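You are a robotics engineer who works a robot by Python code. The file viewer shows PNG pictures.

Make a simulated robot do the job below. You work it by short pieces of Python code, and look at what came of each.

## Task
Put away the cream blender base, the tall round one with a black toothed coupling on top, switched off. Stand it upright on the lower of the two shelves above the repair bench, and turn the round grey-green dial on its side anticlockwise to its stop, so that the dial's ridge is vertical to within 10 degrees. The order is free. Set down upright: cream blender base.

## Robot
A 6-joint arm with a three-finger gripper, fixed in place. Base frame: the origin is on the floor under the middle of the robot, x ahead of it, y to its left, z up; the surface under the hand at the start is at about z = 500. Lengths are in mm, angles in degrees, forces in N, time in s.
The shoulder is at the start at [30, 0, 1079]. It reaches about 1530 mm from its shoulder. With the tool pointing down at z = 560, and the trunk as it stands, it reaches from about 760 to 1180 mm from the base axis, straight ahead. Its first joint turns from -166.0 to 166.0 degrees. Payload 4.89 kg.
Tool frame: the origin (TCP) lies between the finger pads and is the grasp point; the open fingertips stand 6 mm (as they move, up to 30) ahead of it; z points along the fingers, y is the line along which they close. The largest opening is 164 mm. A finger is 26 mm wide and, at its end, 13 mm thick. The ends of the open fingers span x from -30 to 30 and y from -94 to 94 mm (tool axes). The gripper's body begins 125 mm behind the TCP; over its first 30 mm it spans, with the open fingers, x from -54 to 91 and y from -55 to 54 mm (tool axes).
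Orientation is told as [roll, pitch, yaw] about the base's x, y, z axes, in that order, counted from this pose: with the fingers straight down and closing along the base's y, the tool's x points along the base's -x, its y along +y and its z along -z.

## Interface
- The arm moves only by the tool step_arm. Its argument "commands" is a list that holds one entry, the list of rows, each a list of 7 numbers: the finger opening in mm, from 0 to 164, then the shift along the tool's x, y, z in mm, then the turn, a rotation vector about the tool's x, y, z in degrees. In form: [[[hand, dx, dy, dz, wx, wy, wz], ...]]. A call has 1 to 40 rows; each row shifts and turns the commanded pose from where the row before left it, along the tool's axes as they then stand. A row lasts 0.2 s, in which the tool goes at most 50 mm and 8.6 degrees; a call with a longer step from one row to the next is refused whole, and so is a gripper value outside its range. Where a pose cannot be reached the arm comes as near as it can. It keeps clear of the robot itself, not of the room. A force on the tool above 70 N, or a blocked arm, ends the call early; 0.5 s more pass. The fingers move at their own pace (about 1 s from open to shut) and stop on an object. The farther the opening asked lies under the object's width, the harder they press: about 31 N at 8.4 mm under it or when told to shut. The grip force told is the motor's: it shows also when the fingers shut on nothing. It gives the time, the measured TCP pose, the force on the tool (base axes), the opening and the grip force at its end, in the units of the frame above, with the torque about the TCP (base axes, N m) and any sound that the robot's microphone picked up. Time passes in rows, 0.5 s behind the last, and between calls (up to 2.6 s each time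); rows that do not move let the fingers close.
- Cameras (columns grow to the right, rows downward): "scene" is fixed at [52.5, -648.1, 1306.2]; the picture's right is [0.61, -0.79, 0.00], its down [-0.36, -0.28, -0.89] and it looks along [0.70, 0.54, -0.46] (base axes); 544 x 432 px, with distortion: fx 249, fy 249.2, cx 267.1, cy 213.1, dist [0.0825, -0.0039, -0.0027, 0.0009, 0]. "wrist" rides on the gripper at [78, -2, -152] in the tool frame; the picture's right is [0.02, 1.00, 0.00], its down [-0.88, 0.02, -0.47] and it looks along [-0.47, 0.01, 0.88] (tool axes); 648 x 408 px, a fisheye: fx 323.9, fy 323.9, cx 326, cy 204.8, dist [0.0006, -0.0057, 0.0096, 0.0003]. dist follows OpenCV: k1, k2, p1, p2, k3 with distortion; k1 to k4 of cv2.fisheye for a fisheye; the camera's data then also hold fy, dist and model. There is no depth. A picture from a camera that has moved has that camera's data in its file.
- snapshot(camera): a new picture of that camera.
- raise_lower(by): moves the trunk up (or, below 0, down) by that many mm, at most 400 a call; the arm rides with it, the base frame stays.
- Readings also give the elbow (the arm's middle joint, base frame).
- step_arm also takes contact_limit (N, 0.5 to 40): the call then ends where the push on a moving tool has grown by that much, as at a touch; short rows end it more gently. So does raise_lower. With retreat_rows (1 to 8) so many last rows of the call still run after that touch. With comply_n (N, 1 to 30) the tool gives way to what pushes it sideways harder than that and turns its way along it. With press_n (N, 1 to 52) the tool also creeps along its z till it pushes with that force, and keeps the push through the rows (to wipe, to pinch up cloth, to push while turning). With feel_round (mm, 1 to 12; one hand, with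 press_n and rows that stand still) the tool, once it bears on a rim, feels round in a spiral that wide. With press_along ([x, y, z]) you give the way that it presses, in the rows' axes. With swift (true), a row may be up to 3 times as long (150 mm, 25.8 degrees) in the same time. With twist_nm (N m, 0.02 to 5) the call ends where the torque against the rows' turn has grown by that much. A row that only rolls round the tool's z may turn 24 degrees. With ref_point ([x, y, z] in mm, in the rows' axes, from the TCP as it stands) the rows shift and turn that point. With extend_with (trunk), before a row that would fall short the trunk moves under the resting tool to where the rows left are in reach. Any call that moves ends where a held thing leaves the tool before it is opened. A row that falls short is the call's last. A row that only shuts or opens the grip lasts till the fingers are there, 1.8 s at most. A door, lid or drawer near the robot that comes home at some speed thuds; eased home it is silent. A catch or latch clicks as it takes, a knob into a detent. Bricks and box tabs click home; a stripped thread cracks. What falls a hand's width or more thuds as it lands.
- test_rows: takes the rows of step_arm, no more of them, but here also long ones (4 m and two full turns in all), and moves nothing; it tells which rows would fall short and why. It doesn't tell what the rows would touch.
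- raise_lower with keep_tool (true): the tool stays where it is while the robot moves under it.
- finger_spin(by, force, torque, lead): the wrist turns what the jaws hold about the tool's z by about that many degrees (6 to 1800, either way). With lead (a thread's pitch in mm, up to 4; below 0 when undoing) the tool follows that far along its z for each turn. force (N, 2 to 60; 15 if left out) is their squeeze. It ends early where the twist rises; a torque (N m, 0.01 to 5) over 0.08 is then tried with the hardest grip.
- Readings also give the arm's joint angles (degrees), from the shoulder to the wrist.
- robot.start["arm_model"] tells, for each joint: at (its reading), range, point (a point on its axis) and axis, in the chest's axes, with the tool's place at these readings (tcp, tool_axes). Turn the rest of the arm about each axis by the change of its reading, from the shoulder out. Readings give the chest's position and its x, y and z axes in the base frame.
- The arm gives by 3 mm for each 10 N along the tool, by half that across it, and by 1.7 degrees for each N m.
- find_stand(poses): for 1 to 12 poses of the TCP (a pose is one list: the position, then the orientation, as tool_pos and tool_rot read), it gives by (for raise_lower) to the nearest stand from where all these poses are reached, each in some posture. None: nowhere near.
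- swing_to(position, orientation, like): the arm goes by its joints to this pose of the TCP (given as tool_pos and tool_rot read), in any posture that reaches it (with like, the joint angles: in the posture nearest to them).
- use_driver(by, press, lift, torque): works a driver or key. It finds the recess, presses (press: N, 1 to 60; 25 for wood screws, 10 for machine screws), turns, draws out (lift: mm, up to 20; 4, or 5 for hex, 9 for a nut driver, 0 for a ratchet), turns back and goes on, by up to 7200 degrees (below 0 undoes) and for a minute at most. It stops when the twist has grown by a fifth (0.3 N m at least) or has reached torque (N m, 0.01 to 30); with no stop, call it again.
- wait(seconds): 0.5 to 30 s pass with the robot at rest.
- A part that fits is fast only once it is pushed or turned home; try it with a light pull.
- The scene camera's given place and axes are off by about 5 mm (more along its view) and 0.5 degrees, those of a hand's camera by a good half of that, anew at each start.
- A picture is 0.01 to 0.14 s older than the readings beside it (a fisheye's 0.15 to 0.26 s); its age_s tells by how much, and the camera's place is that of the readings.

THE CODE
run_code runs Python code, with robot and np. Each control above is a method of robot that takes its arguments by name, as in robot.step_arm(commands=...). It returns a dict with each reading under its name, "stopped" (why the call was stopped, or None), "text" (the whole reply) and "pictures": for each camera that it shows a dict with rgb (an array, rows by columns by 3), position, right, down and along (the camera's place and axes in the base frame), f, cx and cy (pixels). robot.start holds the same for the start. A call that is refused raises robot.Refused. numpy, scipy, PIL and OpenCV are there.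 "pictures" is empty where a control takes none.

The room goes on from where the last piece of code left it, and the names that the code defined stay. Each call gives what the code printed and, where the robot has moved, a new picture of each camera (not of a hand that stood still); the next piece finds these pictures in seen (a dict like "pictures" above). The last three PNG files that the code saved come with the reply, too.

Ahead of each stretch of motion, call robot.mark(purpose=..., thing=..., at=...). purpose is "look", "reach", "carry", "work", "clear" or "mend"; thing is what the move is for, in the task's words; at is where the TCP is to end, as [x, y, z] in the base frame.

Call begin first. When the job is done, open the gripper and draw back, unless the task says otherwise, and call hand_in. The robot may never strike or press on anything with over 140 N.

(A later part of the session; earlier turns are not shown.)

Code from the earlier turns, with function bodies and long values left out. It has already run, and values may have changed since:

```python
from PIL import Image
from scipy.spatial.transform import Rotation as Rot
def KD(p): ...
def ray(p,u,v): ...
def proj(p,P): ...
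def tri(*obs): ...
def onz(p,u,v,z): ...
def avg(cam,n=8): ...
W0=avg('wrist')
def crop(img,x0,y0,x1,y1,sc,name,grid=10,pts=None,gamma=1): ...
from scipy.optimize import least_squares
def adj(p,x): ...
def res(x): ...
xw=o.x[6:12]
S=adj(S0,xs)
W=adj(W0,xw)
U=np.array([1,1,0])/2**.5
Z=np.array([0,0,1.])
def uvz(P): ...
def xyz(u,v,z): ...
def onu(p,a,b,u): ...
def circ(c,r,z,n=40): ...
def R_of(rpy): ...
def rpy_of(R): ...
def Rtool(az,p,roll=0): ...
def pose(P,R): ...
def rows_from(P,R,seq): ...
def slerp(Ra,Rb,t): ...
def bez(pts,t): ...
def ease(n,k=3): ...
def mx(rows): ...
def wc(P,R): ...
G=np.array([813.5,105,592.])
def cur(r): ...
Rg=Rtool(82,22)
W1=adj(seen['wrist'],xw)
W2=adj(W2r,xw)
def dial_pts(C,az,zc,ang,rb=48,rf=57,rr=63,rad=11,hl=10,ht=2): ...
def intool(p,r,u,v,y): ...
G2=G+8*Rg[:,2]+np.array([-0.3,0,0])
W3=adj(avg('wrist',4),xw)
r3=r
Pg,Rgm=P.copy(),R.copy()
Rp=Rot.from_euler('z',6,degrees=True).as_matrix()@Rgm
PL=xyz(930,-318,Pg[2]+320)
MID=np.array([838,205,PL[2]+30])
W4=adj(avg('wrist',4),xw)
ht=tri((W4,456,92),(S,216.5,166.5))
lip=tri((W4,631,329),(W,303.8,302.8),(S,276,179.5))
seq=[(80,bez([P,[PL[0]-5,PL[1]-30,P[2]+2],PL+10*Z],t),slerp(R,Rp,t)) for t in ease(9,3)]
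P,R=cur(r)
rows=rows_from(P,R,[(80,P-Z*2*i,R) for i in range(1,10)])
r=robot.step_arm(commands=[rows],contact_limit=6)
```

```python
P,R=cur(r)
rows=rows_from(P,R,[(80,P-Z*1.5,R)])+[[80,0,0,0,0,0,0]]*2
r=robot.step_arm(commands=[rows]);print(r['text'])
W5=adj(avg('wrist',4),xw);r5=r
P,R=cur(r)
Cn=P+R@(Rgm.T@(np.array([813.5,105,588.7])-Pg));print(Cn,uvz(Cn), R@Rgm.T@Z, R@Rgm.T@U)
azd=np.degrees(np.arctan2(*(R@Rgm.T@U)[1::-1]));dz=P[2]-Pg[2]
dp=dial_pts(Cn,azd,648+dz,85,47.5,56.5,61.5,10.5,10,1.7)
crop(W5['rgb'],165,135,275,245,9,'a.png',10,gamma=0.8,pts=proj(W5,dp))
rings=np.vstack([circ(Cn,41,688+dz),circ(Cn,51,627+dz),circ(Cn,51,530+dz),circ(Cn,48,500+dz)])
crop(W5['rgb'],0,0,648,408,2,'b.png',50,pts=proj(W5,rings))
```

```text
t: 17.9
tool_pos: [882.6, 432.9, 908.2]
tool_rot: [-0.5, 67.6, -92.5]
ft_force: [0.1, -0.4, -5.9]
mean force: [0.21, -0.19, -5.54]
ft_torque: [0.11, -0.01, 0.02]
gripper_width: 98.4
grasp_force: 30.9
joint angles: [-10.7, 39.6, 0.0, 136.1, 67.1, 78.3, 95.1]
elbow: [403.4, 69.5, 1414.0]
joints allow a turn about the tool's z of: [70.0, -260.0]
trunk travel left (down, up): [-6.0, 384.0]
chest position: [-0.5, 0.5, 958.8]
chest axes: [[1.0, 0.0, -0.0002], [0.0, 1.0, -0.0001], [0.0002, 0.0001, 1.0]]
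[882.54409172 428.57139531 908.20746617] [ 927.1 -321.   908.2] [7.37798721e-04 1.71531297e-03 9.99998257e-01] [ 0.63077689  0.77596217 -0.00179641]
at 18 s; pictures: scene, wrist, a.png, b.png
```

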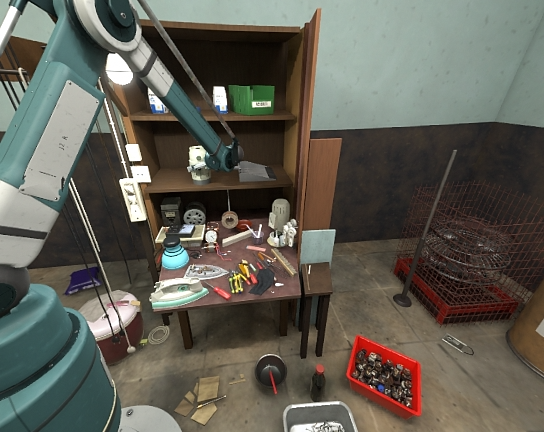

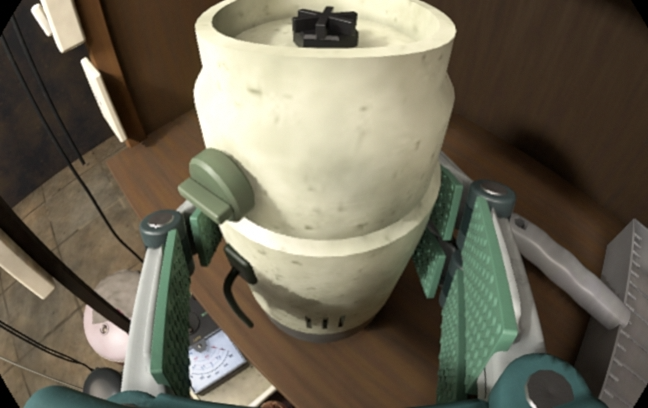

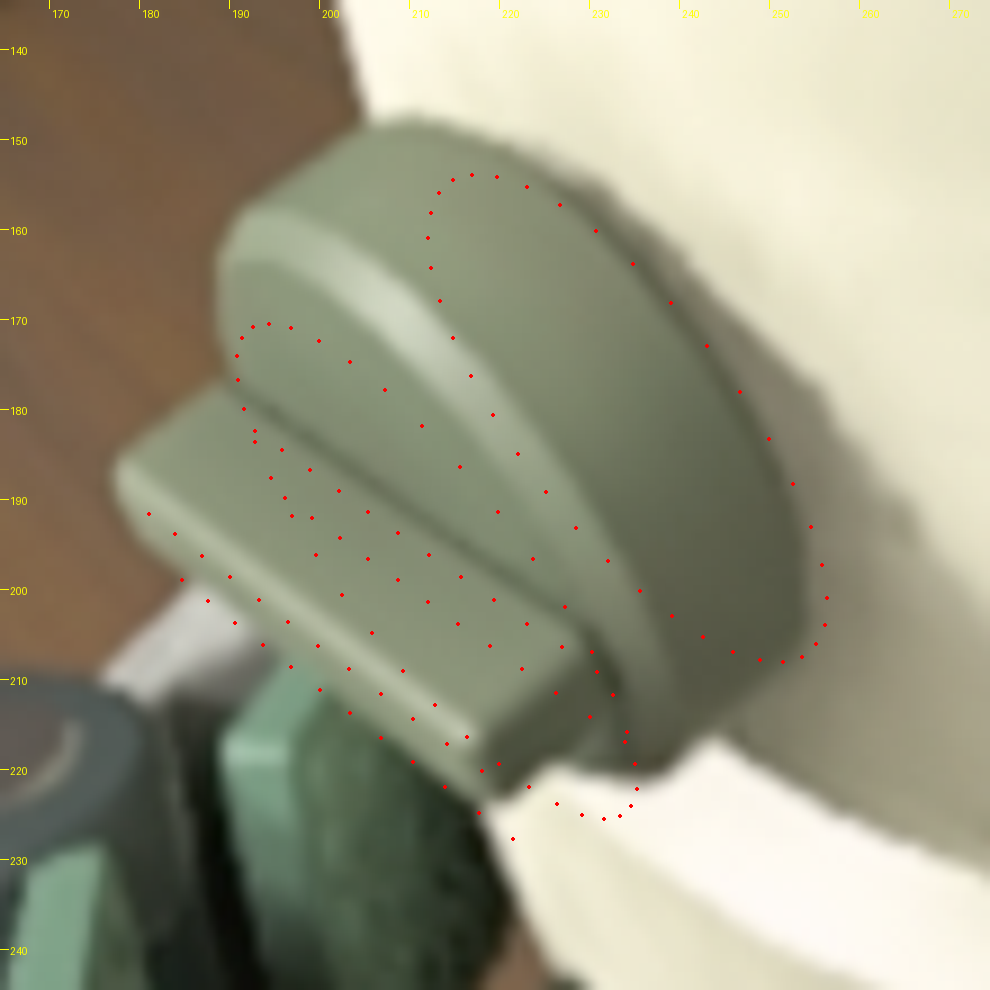

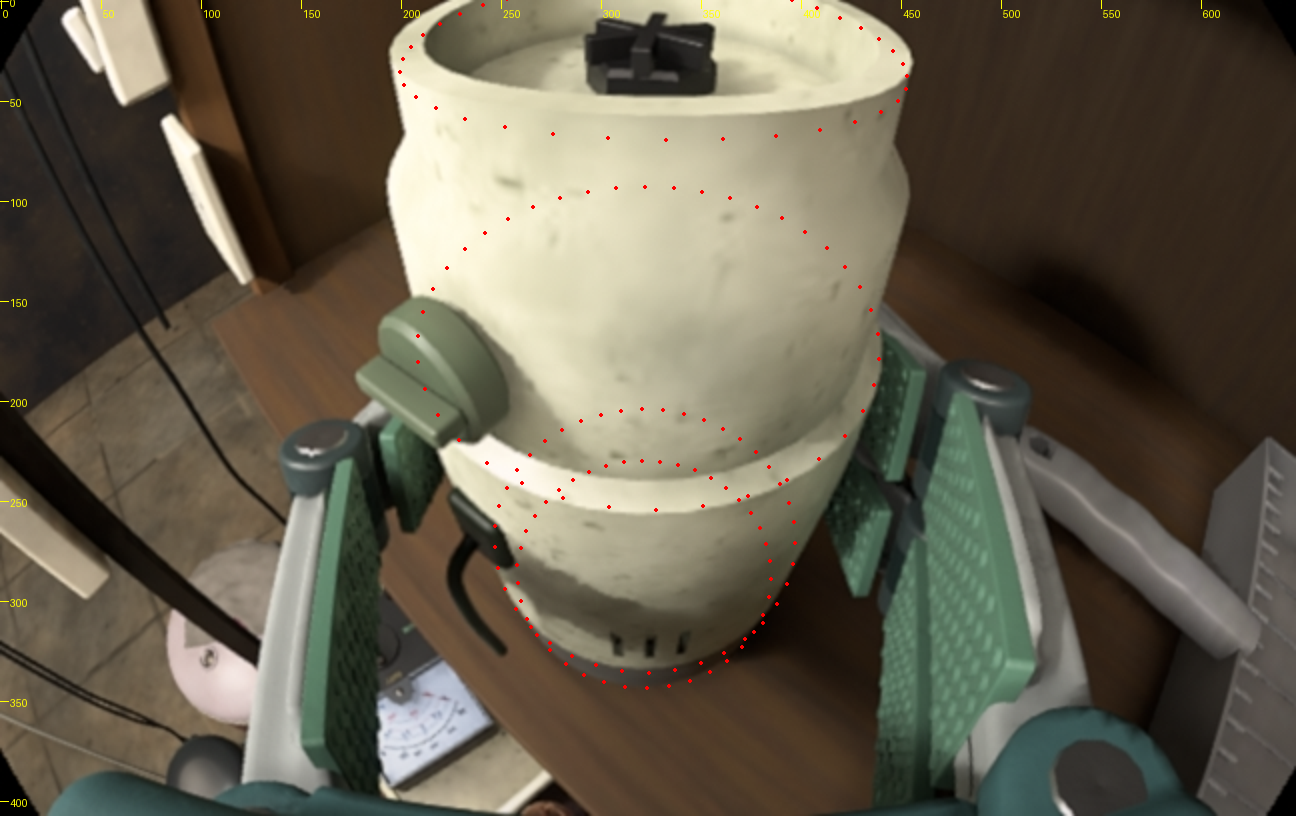

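```python
P,R=cur(r)
n=np.array([np.cos(np.radians(azd)),np.sin(np.radians(azd)),0]);Rd=Rtool(azd,0)
PD=np.array([Cn[0],Cn[1],969.3])-127*n
h=R[:,2]*[1,1,0];h/=np.linalg.norm(h)
robot.mark(purpose='clear',thing='cream blender base',at=PD.tolist())
ts=ease(12,2)
seq=[(135,P,R)]*2+[(135 if t<0.7 else 38,bez([P,P-125*h+25*Z,PD],t),slerp(R,Rd,t**1.5)) for t in ts]
for g,p,q in seq: print(g,round(np.linalg.norm((p-Cn)[:2])),(q.T@(np.r_[Cn[:2],p[2]]-p)).round(),wc(p,q)[1:])
rows=rows_from(P,R,seq)
t=robot.test_rows(commands=[rows])['text'];print(mx(rows),t)
assert t.startswith('every')
r=robot.step_arm(commands=[rows]);print(r['text'])
```

```text
135 4 [-2.  0. -4.] ('r', 858, 'az', np.float64(10.6), 'u', 730)
135 4 [-2.  0. -4.] ('r', 858, 'az', np.float64(10.6), 'u', 730)
135 7 [3. 0. 6.] ('r', 854, 'az', np.float64(9.9), 'u', 720)
135 27 [10.  1. 25.] ('r', 840, 'az', np.float64(8.6), 'u', 698)
135 45 [15.  1. 42.] ('r', 824, 'az', np.float64(7.4), 'u', 674)
135 61 [19.  1. 58.] ('r', 804, 'az', np.float64(6.4), 'u', 650)
135 75 [21.  0. 72.] ('r', 781, 'az', np.float64(5.7), 'u', 626)
135 87 [22. -0. 84.] ('r', 757, 'az', np.float64(5.1), 'u', 602)
135 97 [21. -1. 95.] ('r', 730, 'az', np.float64(4.9), 'u', 579)
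135 105 [ 18.  -2. 104.] ('r', 701, 'az', np.float64(5.1), 'u', 559)
38 112 [ 14.  -2. 111.] ('r', 671, 'az', np.float64(5.7), 'u', 540)
38 119 [  9.  -2. 118.] ('r', 640, 'az', np.float64(6.8), 'u', 524)
38 124 [  3.  -1. 124.] ('r', 609, 'az', np.float64(8.5), 'u', 511)
38 127 [ -0.  -0. 127.] ('r', 594, 'az', np.float64(9.7), 'u', 505)
(14, np.float64(20.9), np.float64(5.6)) every row is in reach
t: 21.8
tool_pos: [803.2, 331.3, 967.5]
tool_rot: [-179.6, 89.7, 51.2]
ft_force: [0.1, 0.8, 0.2]
ft_torque: [0.0, -0.05, -0.03]
gripper_width: 37.5
grasp_force: 0.0
joint angles: [-9.8, 29.4, 0.0, 158.3, 90.3, 40.9, 89.8]
elbow: [315.6, 45.8, 1474.4]
joints allow a turn about the tool's z of: [80.0, -260.0]
trunk travel left (down, up): [-6.0, 384.0]
chest position: [-0.7, 0.4, 958.8]
chest axes: [[1.0, 0.0, 0.0], [0.0, 1.0, 0.0], [0.0, 0.0, 1.0]]
at 22 s; pictures: scene, wrist
```

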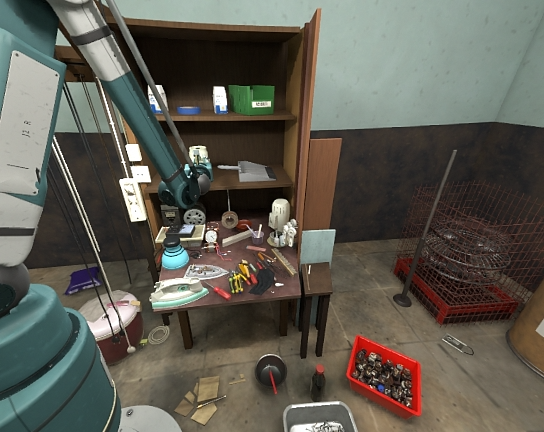

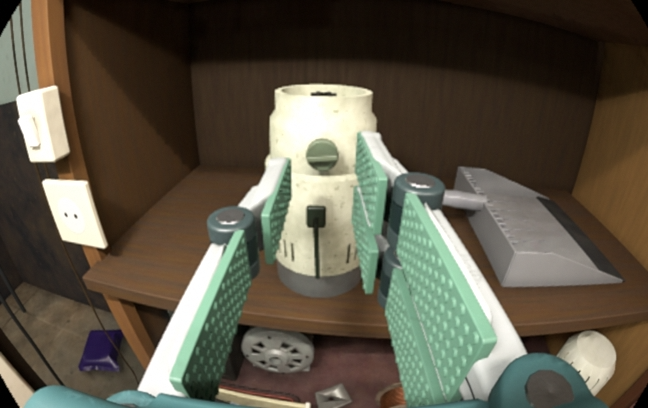

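```python
W6r=avg('wrist',8);W6=adj(W6r,xw);r6=r
dp=dial_pts(Cn,azd,969,85,47.5,56.5,61.5,10.5,10,1.7)
crop(W6['rgb'],295,128,350,183,18,'a.png',5,gamma=1,pts=proj(W6,dp))
rings=np.vstack([circ(Cn,41,691+dz),circ(Cn,51,627+dz),circ(Cn,51,530+dz),circ(Cn,48,500+dz)])
crop(W6['rgb'],245,75,405,305,5,'b.png',10,pts=proj(W6,rings))
crop(W6['rgb'],260,120,390,240,9,'c.png',5,gamma=1.3)
```

```text
at 22 s; pictures: a.png, b.png, c.png
```

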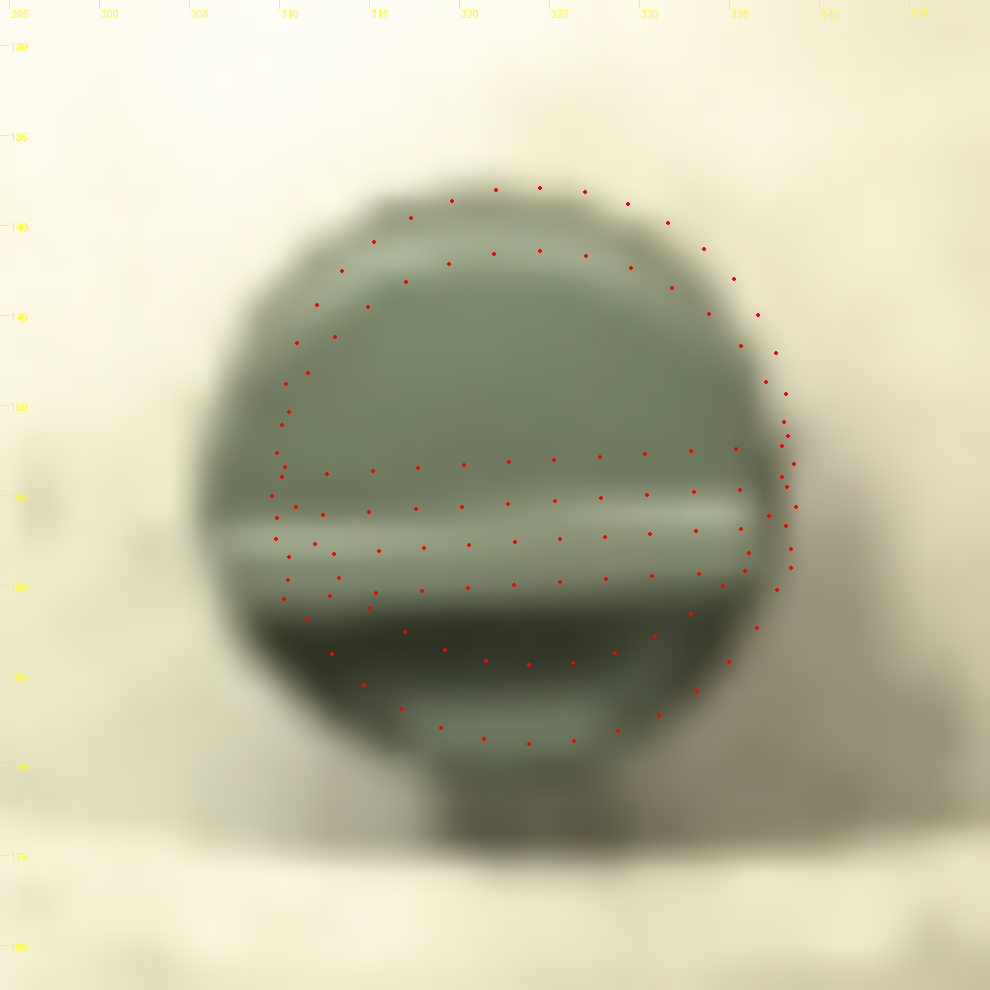

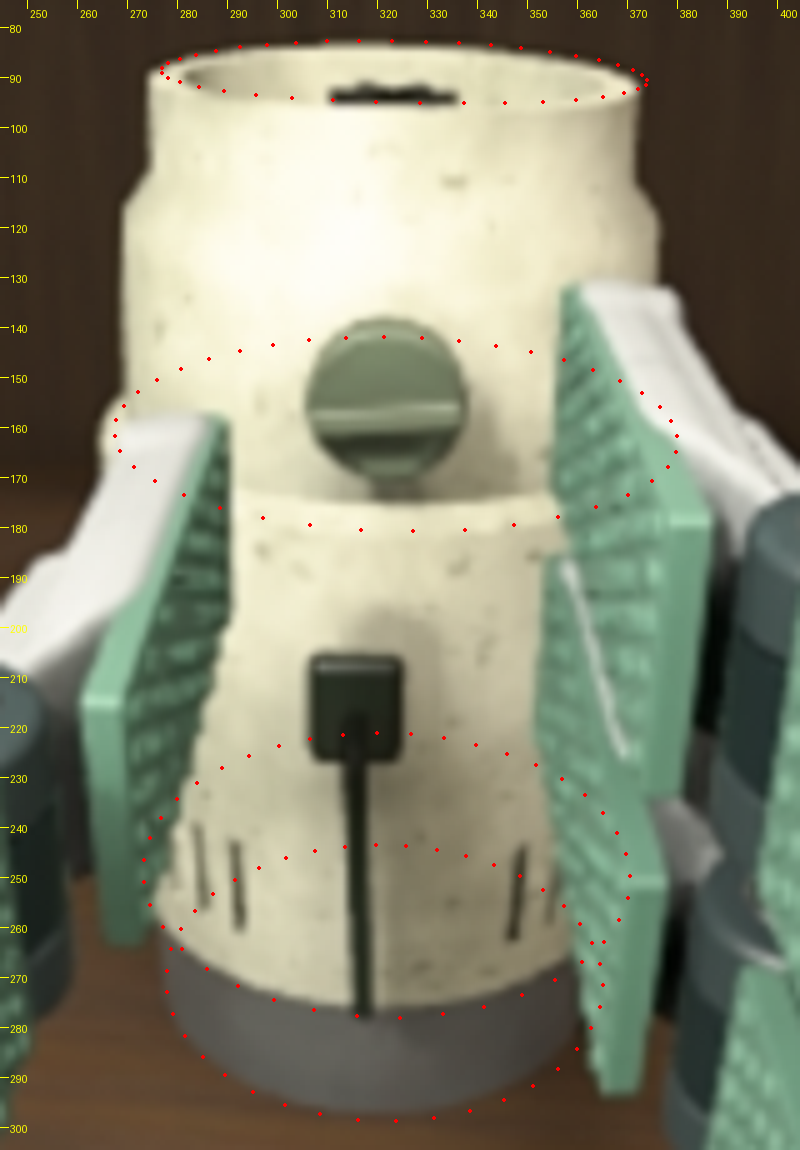

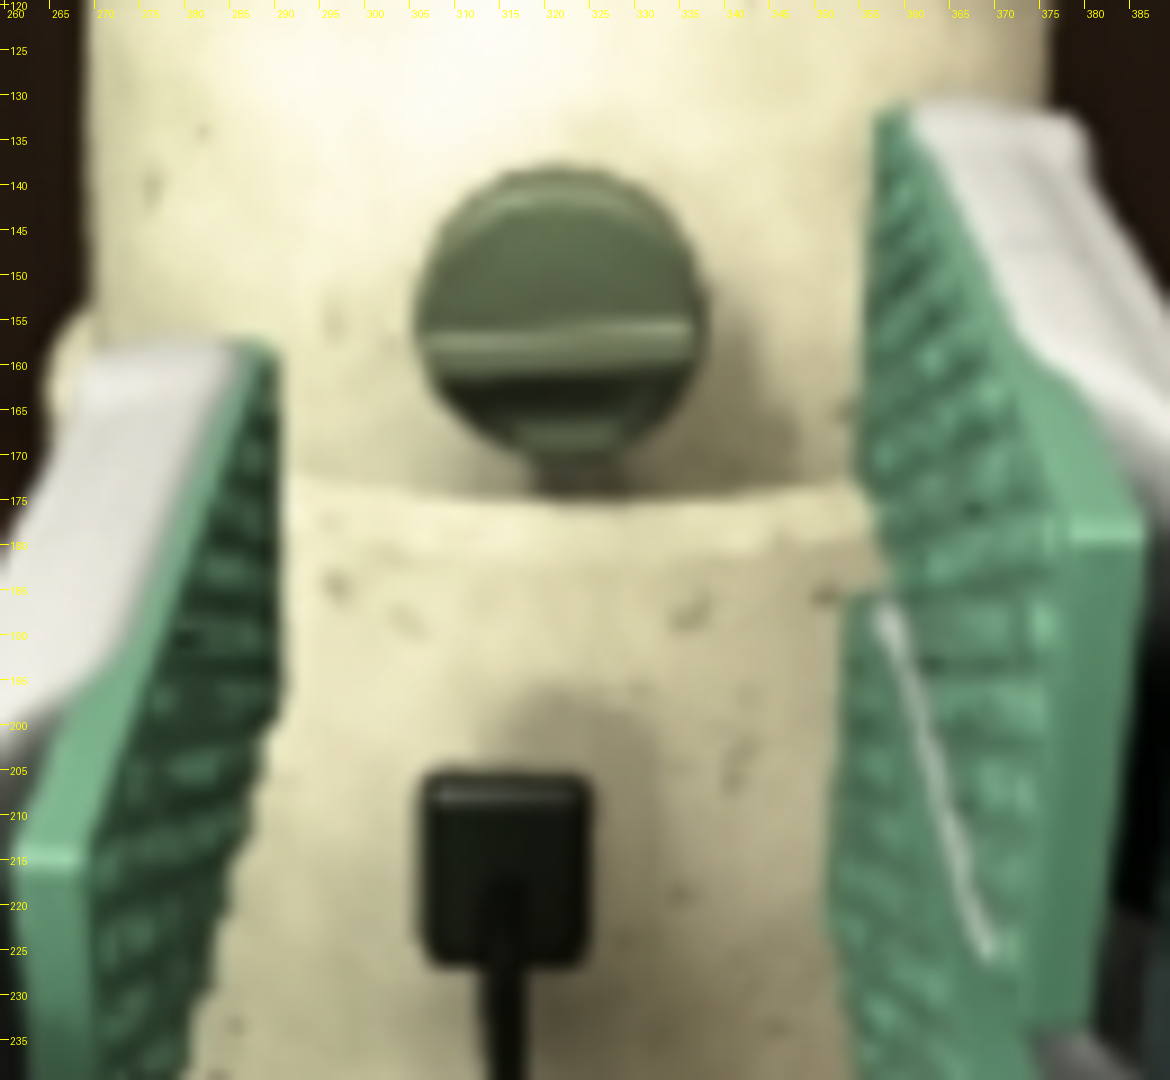

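```python
crop(W5['rgb'],170,0,400,350,4,'a.png',10,gamma=1.2)
crop(W2['rgb'],250,70,350,265,7,'b.png',10,gamma=1.2)
im=Image.new('RGB',(1400,1100))
crop(W0['rgb'],135,150,205,260,10,'t1.jpg',5);crop(W0['rgb'],440,140,510,250,10,'t2.jpg',5)
im.paste(Image.open('t1.jpg'),(0,0));im.paste(Image.open('t2.jpg'),(700,0));im.save('c.png')
```

```text
at 22 s; pictures: a.png, b.png, c.png
```

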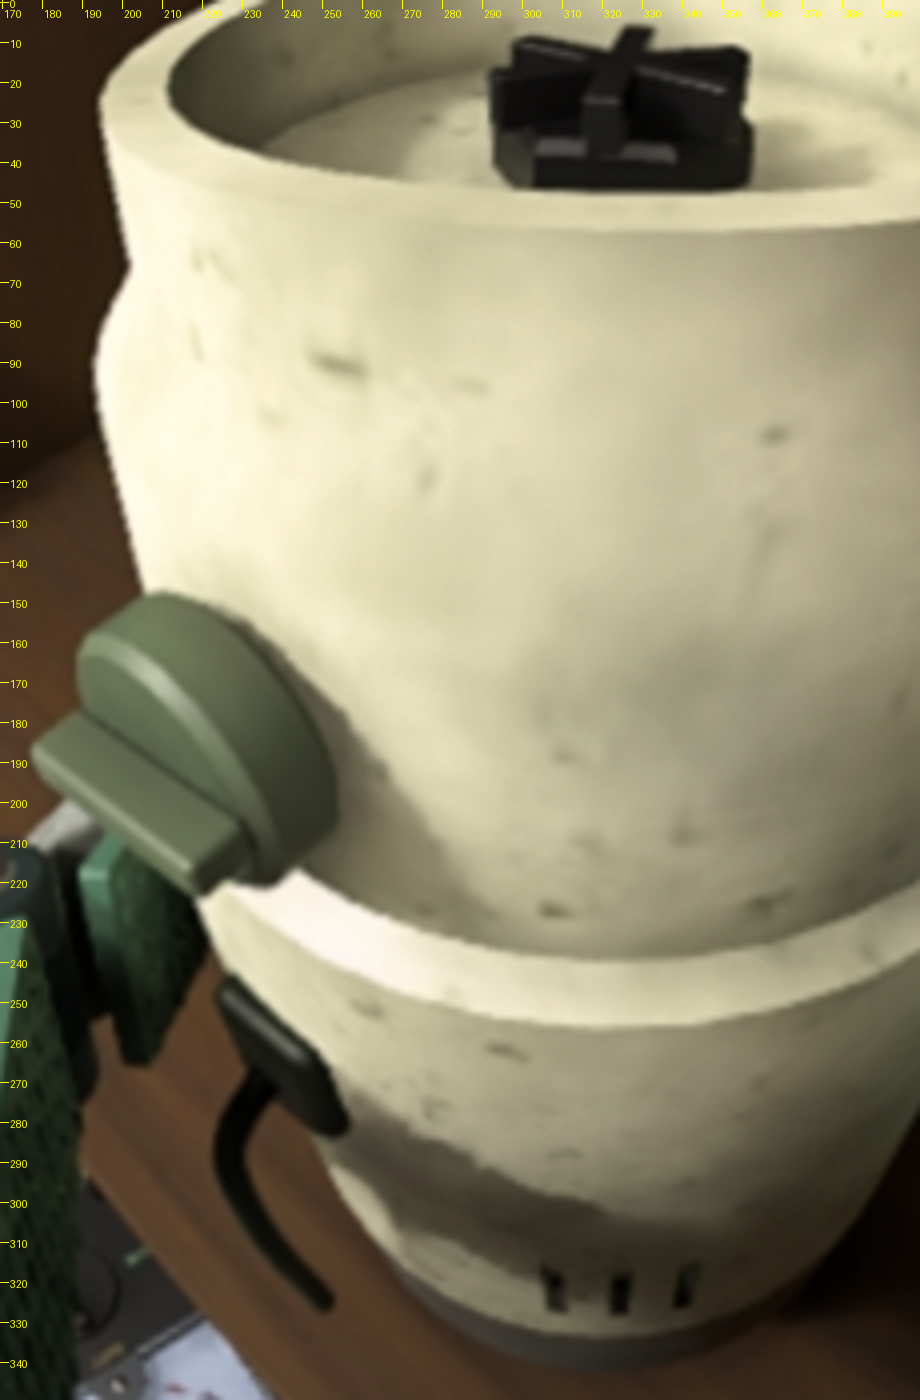

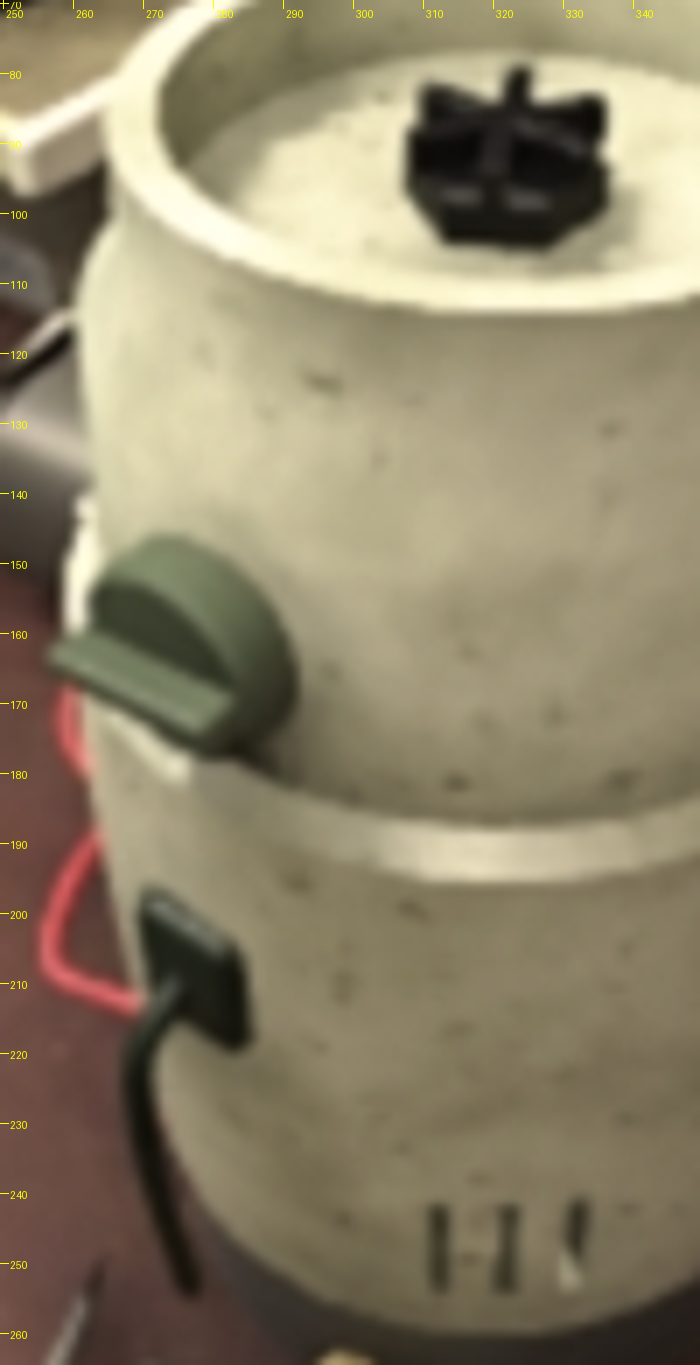

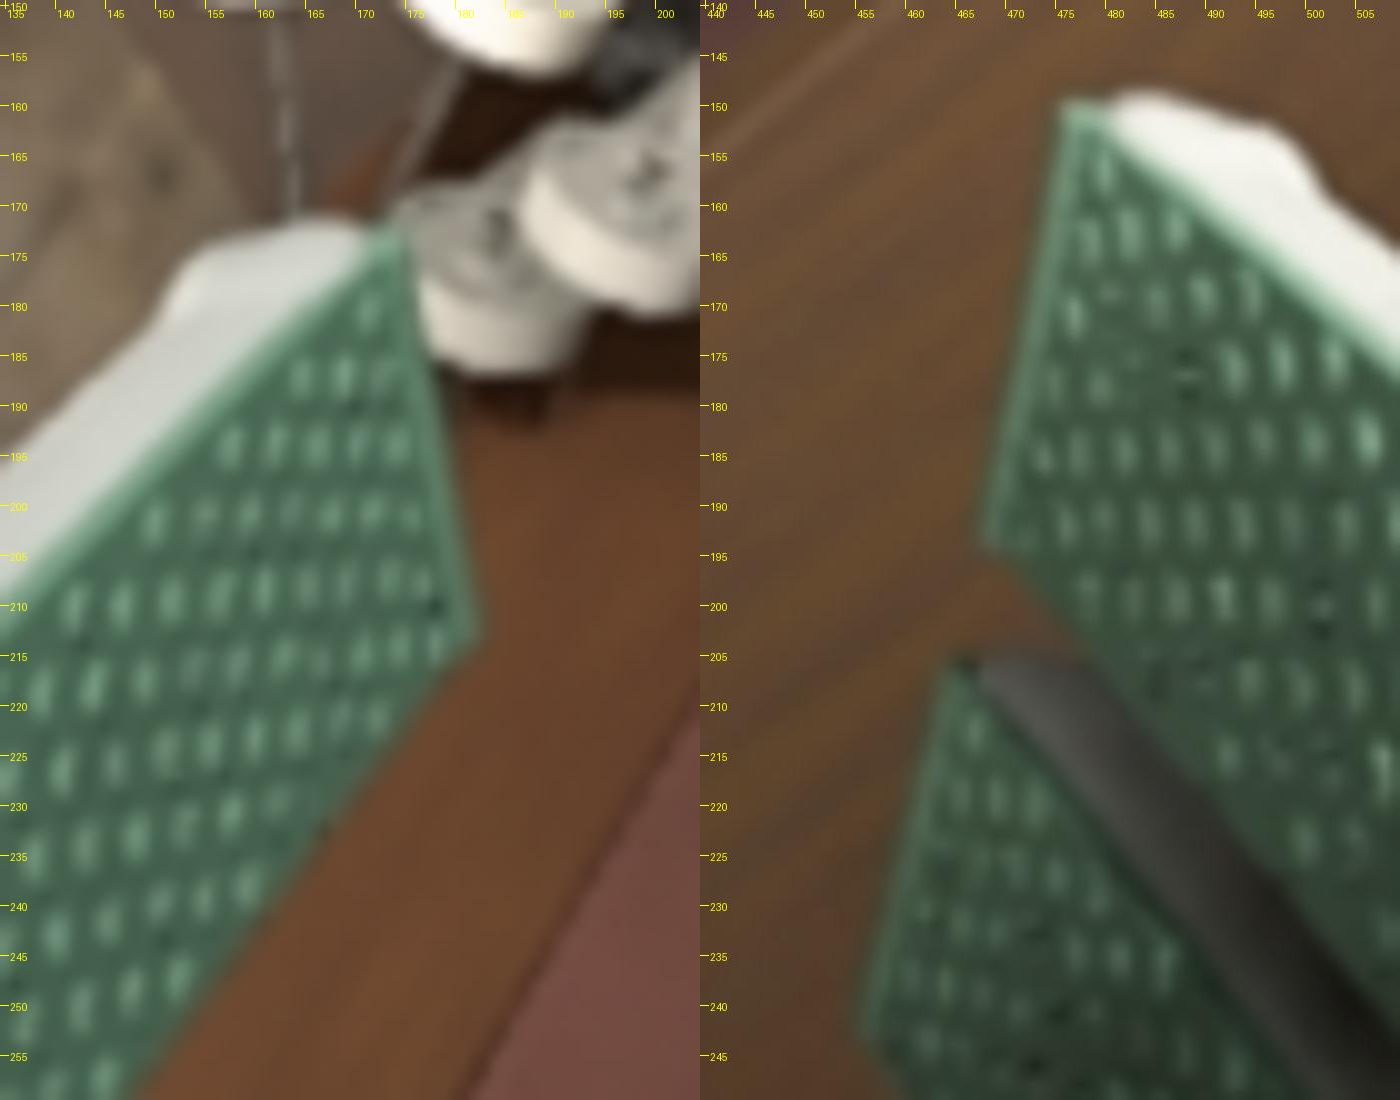

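```python
P5,R5=cur(r5);P6,R6=cur(r6);P3,R3=cur(r3);Ps,Rs=cur(robot.start)
TR=R5@R3.T
def moved(p,TR,a,b):
    q=dict(p);q['position']=TR@(p['position']-a)+b
    for k in('right','down','along'): q[k]=TR@p[k]
    return q
W2m=moved(W2,TR,P3,P5);W1m=moved(W1,TR,P3,P5);W0m=moved(W,TR,P3,P5)
F={'mark':{2:(295.5,124.3),5:(253.7,90.6),6:(335.2,110.8)},
'm2':{2:(308.5,199.3),5:(295.8,262),6:(351.2,185.6)},
'm3':{2:(292,195.7),5:(261.5,251.5),6:(335.2,188.2)},
'm4':{2:(314.7,181.3),5:(307.8,227),6:(354,165.3)},
'm5':{2:(336.8,130.8),5:(363,108)},
'm6':{2:(338.2,181),5:(360.3,225.6)},
'coup':{2:(321.8,85.7),5:(324.3,15),1:(286.3,84.7),0:(294.8,75.7)},
'cord':{2:(276.8,253.8),5:(251,325.3),6:(317,277)},
'vent':{2:(312.2,248),5:(308,321.5),6:(347.8,253)},
'rL':{2:(256.6,163.3),5:(178,186.7),6:(307,157.4)},
'rR':{2:(278,173.8),5:(217.6,217.6),6:(336.3,155.9)},
'rbL':{2:(262,159),5:(189.3,177.3)},
'rbR':{2:(283,169),5:(229.5,204.6)},
'blk':{2:(276.2,201.8),5:(235.6,255.2),6:(315.8,207.7)}}
V0={0:W0m,1:W1m,2:W2m,5:W5,6:W6}
X0=np.array([tri(*[(V0[i],*uv) for i,uv in f.items()])[0] for f in F.values()])
fo=np.array([[13,-1,175,171.7],[-13,-1,183,213],[30,1,475.7,149.2],[4,1,467,194],[-4,1,464.2,205],[-30,1,454.8,242.5]])
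fc=np.array([[13,-1,290.4,157.6],[-13,-1,290.8,198.5],[30,1,356.8,131.2],[4,1,354.5,173.5],[-4,1,353.2,185.3],[-30,1,351.2,222]])
def views(x):
    v={i:adj(p,x[:6]) for i,p in V0.items()}
    for i in (0,1,2): v[i]['position']=v[i]['position']+x[6:9]
    v[6]['position']=v[6]['position']+x[9:12]
    v[2]=adj(v[2],np.r_[0,0,0,x[15:18]]);v[6]=adj(v[6],np.r_[0,0,0,x[18:21]])
    return v
def res(x,sz=1.5):
    v=views(x);X=x[21:].reshape(-1,3);r=[]
    for Xi,f in zip(X,F.values()):
        for i,uv in f.items(): r+=list((proj(v[i],Xi)[0]-uv)/0.5)
    for p,Pt,Rt,ff,g,z in((W,Ps,Rs,fo,163.8,x[12]),(W6,P6,R6,fc,37.5,x[13])):
        pts=Pt+np.c_[ff[:,0],ff[:,1]*(g+x[14])/2,np.full(6,z)]@Rt.T
        r+=list(((proj(adj(p,x[:6]),pts)-ff[:,2:])/0.8).ravel())
    r+=list((x[:3]+xw[:3])/3)+list((x[3:6]+xw[3:])/.3)+list(x[6:12]/.6)+[(x[12]-6)/sz,x[14]/2]+list(x[15:21]/.15)
    return np.array(r)
for sz in (20,1):
    o=least_squares(res,np.r_[np.zeros(12),6,29,0,np.zeros(6),X0.ravel()],loss='soft_l1',args=(sz,))
    print(o.cost,(o.x[:6]+xw).round(2),o.x[6:21].round(2))
    X=o.x[21:].reshape(-1,3)
    for k,Xi in zip(F,X): print('  ',k,(R6.T@(Xi-o.x[9:12]-P6)).round(1))
```

```text
13.215823621311577 [ 1.3  -0.92  0.87  0.07  0.17 -0.14] [ 8.000e-02  5.600e-01  2.000e-01  5.000e-02 -2.400e-01  2.000e-01
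  2.590e+00  3.124e+01  3.400e-01  2.600e-01 -1.000e-02 -4.000e-02
  1.000e-02  6.000e-02 -3.000e-02]
   mark [30.9  8.2 86.7]
   m2 [-26.9  22.9  80.9]
   m3 [-27.6  10.3  76.6]
   m4 [-11.7  24.   86.8]
   m5 [ 26.1  29.5 102.8]
   m6 [-12.9  36.2  98.3]
   coup [ 38.   -1.8 127.2]
   cord [-105.9   -2.5   63.1]
   vent [-93.8  24.   82.8]
   rL [  1.1 -11.3  66.1]
   rR [ 2.6  9.5 66.2]
   rbL [  2.5 -10.2  70.4]
   rbR [ 3.9  9.8 70.8]
   blk [-42.9  -4.9  73.5]
14.73569479535642 [ 1.49 -2.03  2.33  0.01  0.12 -0.14] [ 1.800e-01  1.160e+00  8.000e-02 -1.200e-01 -6.000e-02  5.000e-02
  4.670e+00  3.324e+01  5.200e-01  2.200e-01  0.000e+00 -3.000e-02
 -2.000e-02 -2.000e-02 -3.000e-02]
   mark [30.9  7.9 87.9]
   m2 [-26.7  22.4  82. ]
   m3 [-27.4   9.9  77.8]
   m4 [-11.6  23.5  87.9]
   m5 [ 25.8  28.9 104.1]
   m6 [-13.   35.5  99.5]
   coup [ 38.   -1.9 127.7]
   cord [-105.6   -2.9   64.3]
   vent [-93.5  23.5  84. ]
   rL [  1.2 -11.6  67.3]
   rR [ 2.7  9.1 67.4]
   rbL [  2.5 -10.5  71.7]
   rbR [ 3.9  9.3 72.1]
   blk [-42.7  -5.3  74.7]
at 22 s; pictures: none, as the robot has not moved
```

```python
o=least_squares(res,np.r_[np.zeros(12),6,29,0,np.zeros(6),X0.ravel()],loss='soft_l1',args=(20,))
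xw2=o.x[:6]+xw
W6=adj(W6r,xw2)
oo,d=ray(W6,321.7,155.3);oo=R6.T@(oo-P6);d=R6.T@d;dc=oo+d*(71.3-oo[2])/d[2];print('dial face centre (tool)',dc.round(1))
DC=P6+R6@dc;print(DC)
goal=np.array([dc[0],dc[1]-0.3,43.5])
robot.mark(purpose='reach',thing='dial',at=(P6+R6@goal).tolist())
fr=np.array([10,14,10,5,3,1.5])/43.5
rows=[[32]+(goal*f).tolist()+[0,0,0] for f in fr]+[[32,0,0,0,0,0,0]]*2
r=robot.step_arm(commands=[rows]);print(r['text'])
P,R=cur(r);print('dial in tool',(R.T@(DC-P)).round(1))
W7=adj(avg('wrist',4),xw2)
crop(W7['rgb'],260,120,390,240,9,'a.png',5,gamma=1.2,pts=proj(W7,[DC,P+R@[0,0,27.5]]))
```

```text
dial face centre (tool) [ 1.  -1.1 71.3]
[847.38391921 387.26322125 968.84760075]
t: 23.5
tool_pos: [829.9, 365.7, 969.1]
tool_rot: [179.3, 89.8, 50.2]
ft_force: [-0.7, -0.1, 0.0]
mean force: [0.3, -0.14, 0.06]
ft_torque: [0.01, 0.01, -0.02]
gripper_width: 31.9
grasp_force: 0.1
joint angles: [-12.5, 30.9, 0.0, 156.1, 90.3, 38.3, 89.8]
elbow: [328.8, 64.6, 1470.6]
joints allow a turn about the tool's z of: [80.0, -260.0]
trunk travel left (down, up): [-6.0, 384.0]
chest position: [-0.7, 0.4, 958.8]
chest axes: [[1.0, 0.0, 0.0], [0.0, 1.0, 0.0], [0.0, 0.0, 1.0]]
dial in tool [-0.3 -0.  27.8]
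at 24 s; pictures: scene, wrist, a.png
```

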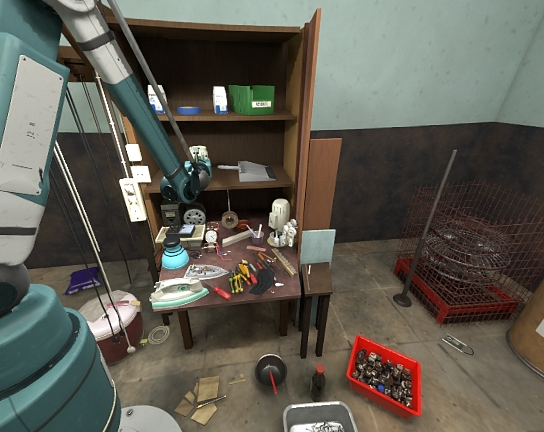

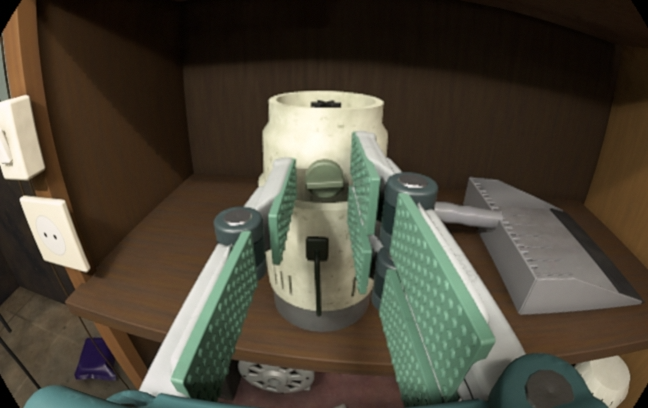

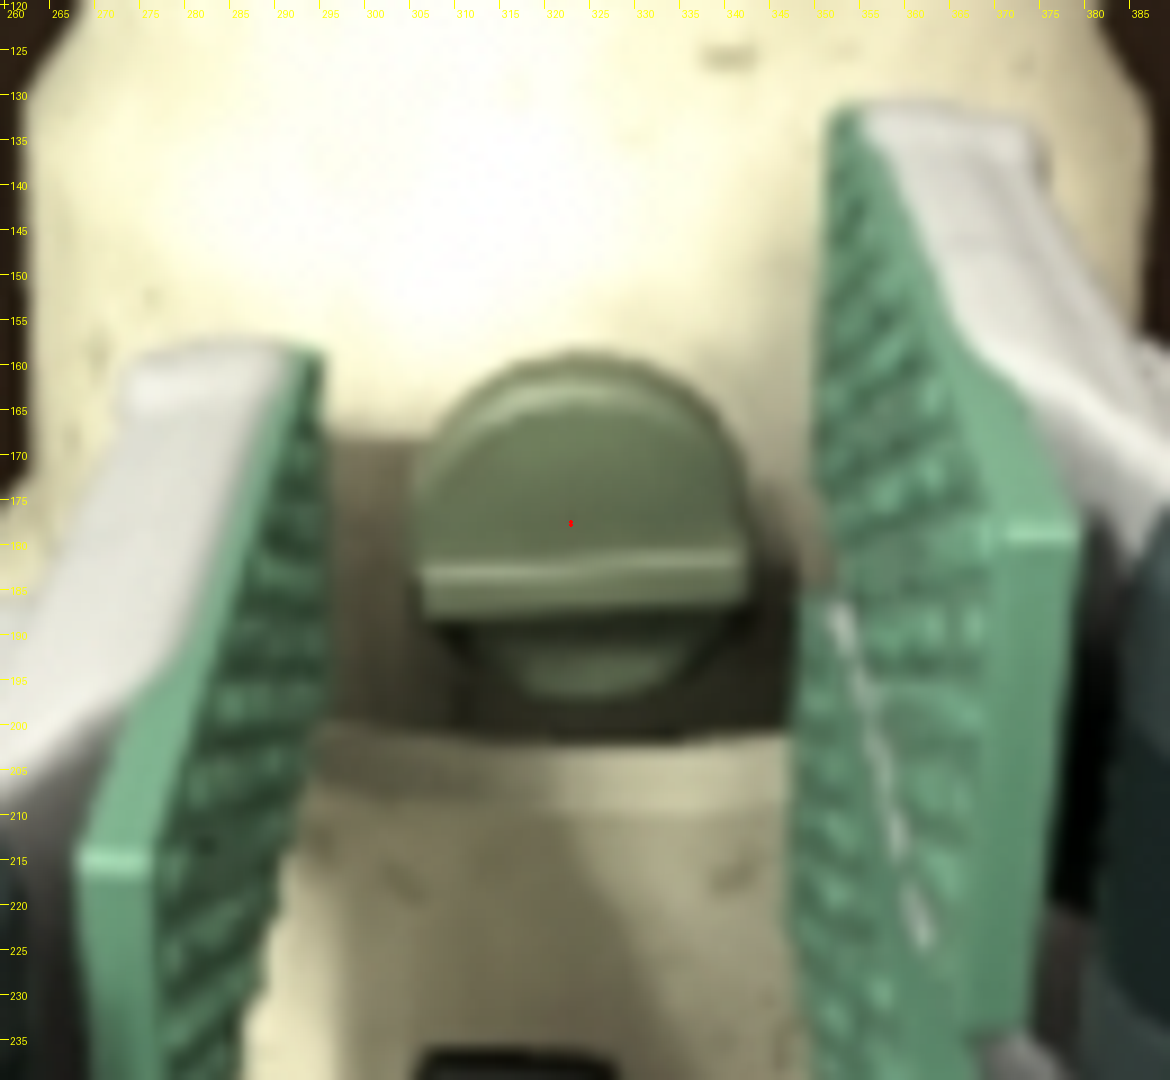

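```python
robot.mark(purpose='work',thing='dial',at=P.tolist())
r=robot.step_arm(commands=[[[16,0,0,0,0,0,0]]*3]);print(r['text'])
W8=adj(avg('wrist',4),xw2);r8=r
crop(W8['rgb'],260,120,390,240,7,'a.png',5,gamma=1.2)
if 17.5<r['gripper_width']<23 and r['grasp_force']>6 and np.linalg.norm(r['ft_force'])<5:
    rows=[[16,0,0,0,0,0,-a] for a in [4,8,10,10,10,10,8,6,5,4,3,3,3,2]]
    r=robot.step_arm(commands=[rows],twist_nm=0.22);print(r['text'])
    W9=adj(avg('wrist',4),xw2)
    crop(W9['rgb'],260,120,390,240,7,'b.png',5,gamma=1.2)
    P,R=cur(r);print(Rot.from_matrix(Rd.T@R).as_rotvec(degrees=True))
```

```text
t: 24.9
tool_pos: [829.6, 365.7, 968.9]
tool_rot: [-175.8, 89.9, 55.1]
ft_force: [-1.0, 0.4, 0.2]
mean force: [-0.27, -0.32, -0.04]
ft_torque: [-0.02, 0.02, 0.05]
gripper_width: 21.8
grasp_force: 17.4
joint angles: [-12.5, 30.9, 0.0, 156.1, 90.2, 38.3, 89.8]
elbow: [328.8, 64.6, 1470.6]
joints allow a turn about the tool's z of: [80.0, -260.0]
trunk travel left (down, up): [-6.0, 384.0]
chest position: [-0.7, 0.4, 958.8]
chest axes: [[1.0, 0.0, 0.0], [0.0, 1.0, 0.0], [0.0, 0.0, 1.0]]
t: 28.8
tool_pos: [828.5, 365.2, 968.5]
tool_rot: [89.6, 3.8, -39.2]
ft_force: [0.2, 0.3, -4.0]
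ft_torque: [-0.04, 0.09, -0.03]
gripper_width: 16.3
grasp_force: 2.3
joint angles: [-12.4, 30.6, 0.0, 155.8, 89.6, 38.5, 4.2]
elbow: [326.2, 66.2, 1468.3]
joints allow a turn about the tool's z of: [160.0, -170.0]
trunk travel left (down, up): [-6.0, 384.0]
chest position: [-0.6, 0.4, 958.8]
chest axes: [[1.0, 0.0, -0.0001], [0.0, 1.0, -0.0001], [0.0001, 0.0001, 1.0]]
[  0.24721709  -0.37044705 -86.19929049]
at 29 s; pictures: scene, wrist, a.png, b.png
```

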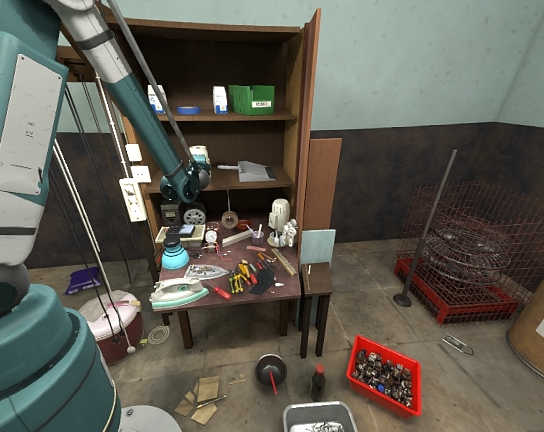

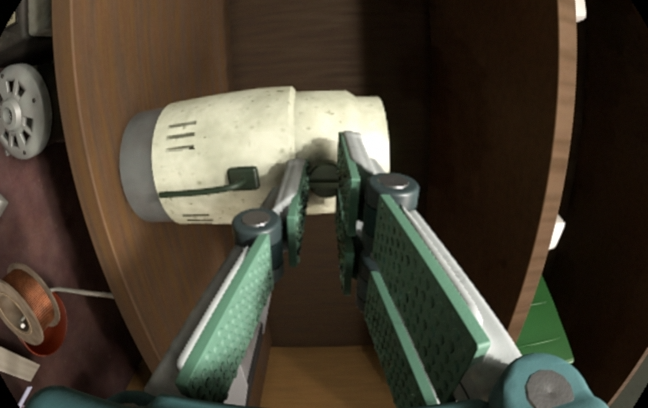

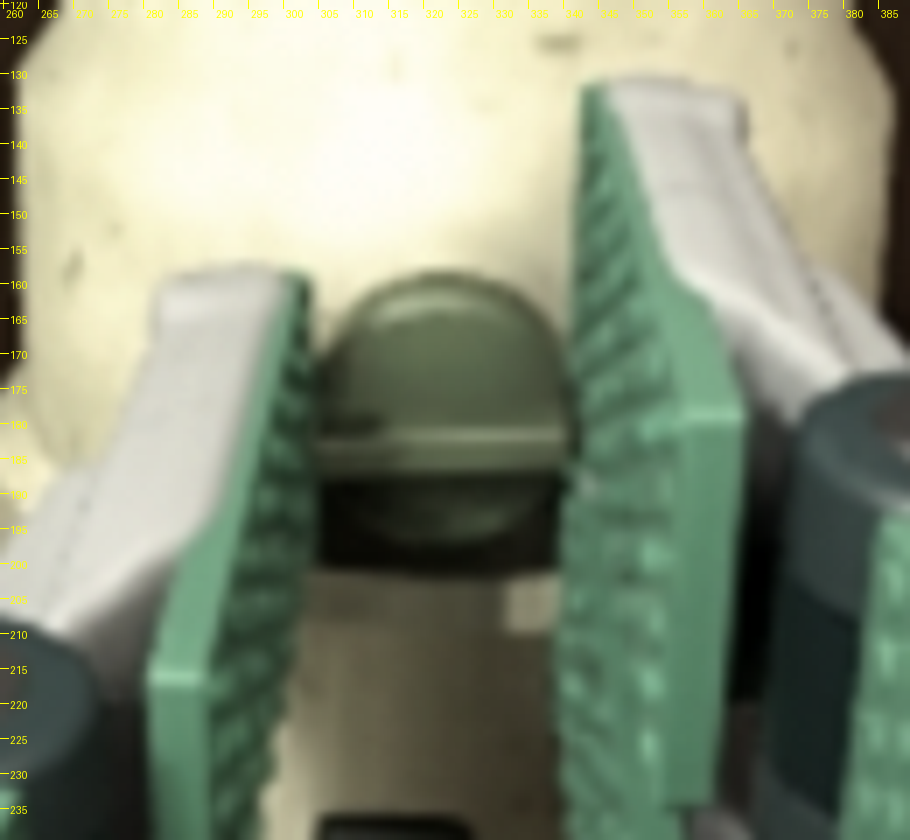

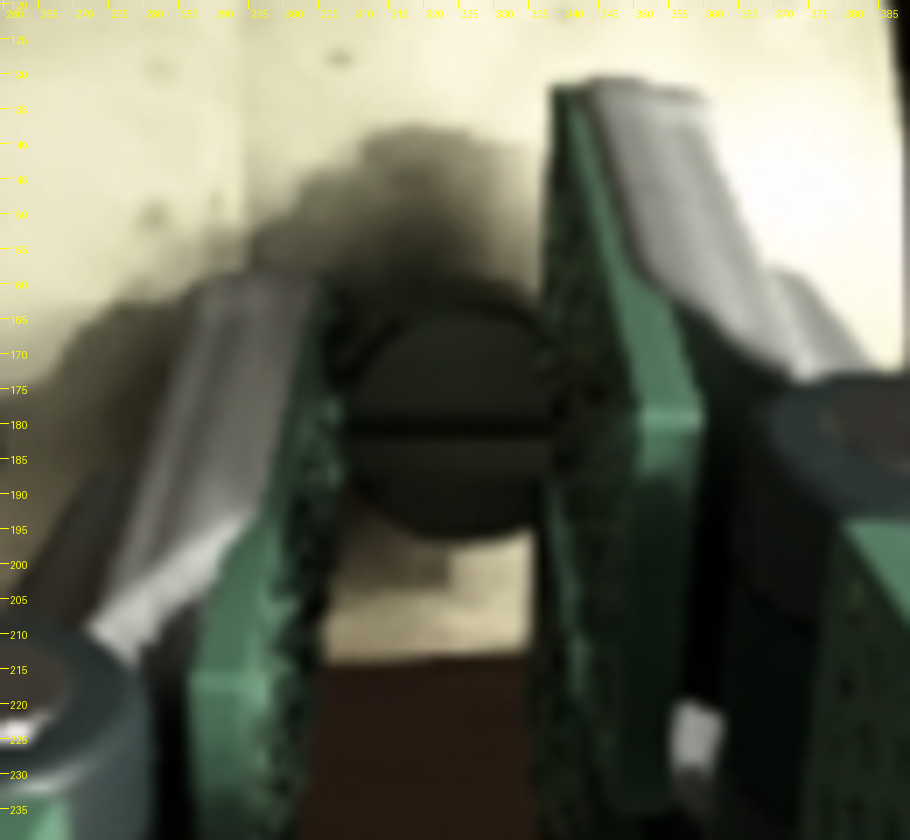

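```python
W9=adj(avg('wrist',16),xw2);r9=r
a=W9['rgb'].astype(float);b=(np.clip(a/70,0,1)*255).astype(np.uint8)
Cn2=DC+56.3*n
dp=dial_pts(Cn2,azd,968.5,0,47.5,56.3,61.3,10.9,10.4,1.9)
crop(b,295,150,350,205,18,'a.png',5,pts=proj(W9,dp[36:]))
rings=np.vstack([circ(Cn2,41,690.5+dz),circ(Cn2,51.5,627+dz),circ(Cn2,50,530+dz),circ(Cn2,47,500+dz)])
crop(W9['rgb'],105,70,405,240,4,'b.png',10,pts=proj(W9,rings))
crop(W8['rgb'],245,75,405,345,4,'c.png',10,pts=proj(W8,rings))
g=a.mean(2)
for u in range(310,338,3): print(u,g[176:192,u].round())
```

```text
310 [30. 31. 29. 23. 15. 13. 20. 27. 29. 28. 29. 24. 20. 19. 24. 27.]
313 [37. 35. 30. 23. 15. 12. 19. 29. 31. 31. 29. 25. 21. 18. 17. 20.]
316 [39. 37. 31. 23. 15. 12. 20. 32. 33. 32. 31. 28. 28. 28. 28. 27.]
319 [40. 39. 33. 25. 17. 14. 22. 35. 36. 35. 34. 32. 29. 29. 28. 27.]
322 [41. 39. 33. 25. 17. 14. 23. 36. 38. 37. 36. 32. 31. 30. 29. 29.]
325 [41. 39. 33. 25. 17. 15. 24. 38. 41. 39. 38. 34. 32. 30. 28. 29.]
328 [40. 39. 33. 25. 17. 13. 23. 38. 40. 38. 37. 35. 31. 28. 27. 27.]
331 [39. 38. 32. 24. 16. 14. 24. 39. 42. 41. 40. 35. 30. 26. 25. 25.]
334 [38. 37. 32. 24. 16. 13. 24. 39. 41. 39. 38. 34. 28. 23. 22. 23.]
337 [36. 35. 31. 25. 19. 17. 25. 40. 42. 40. 40. 35. 31. 28. 26. 25.]
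at 29 s; pictures: a.png, b.png, c.png
```

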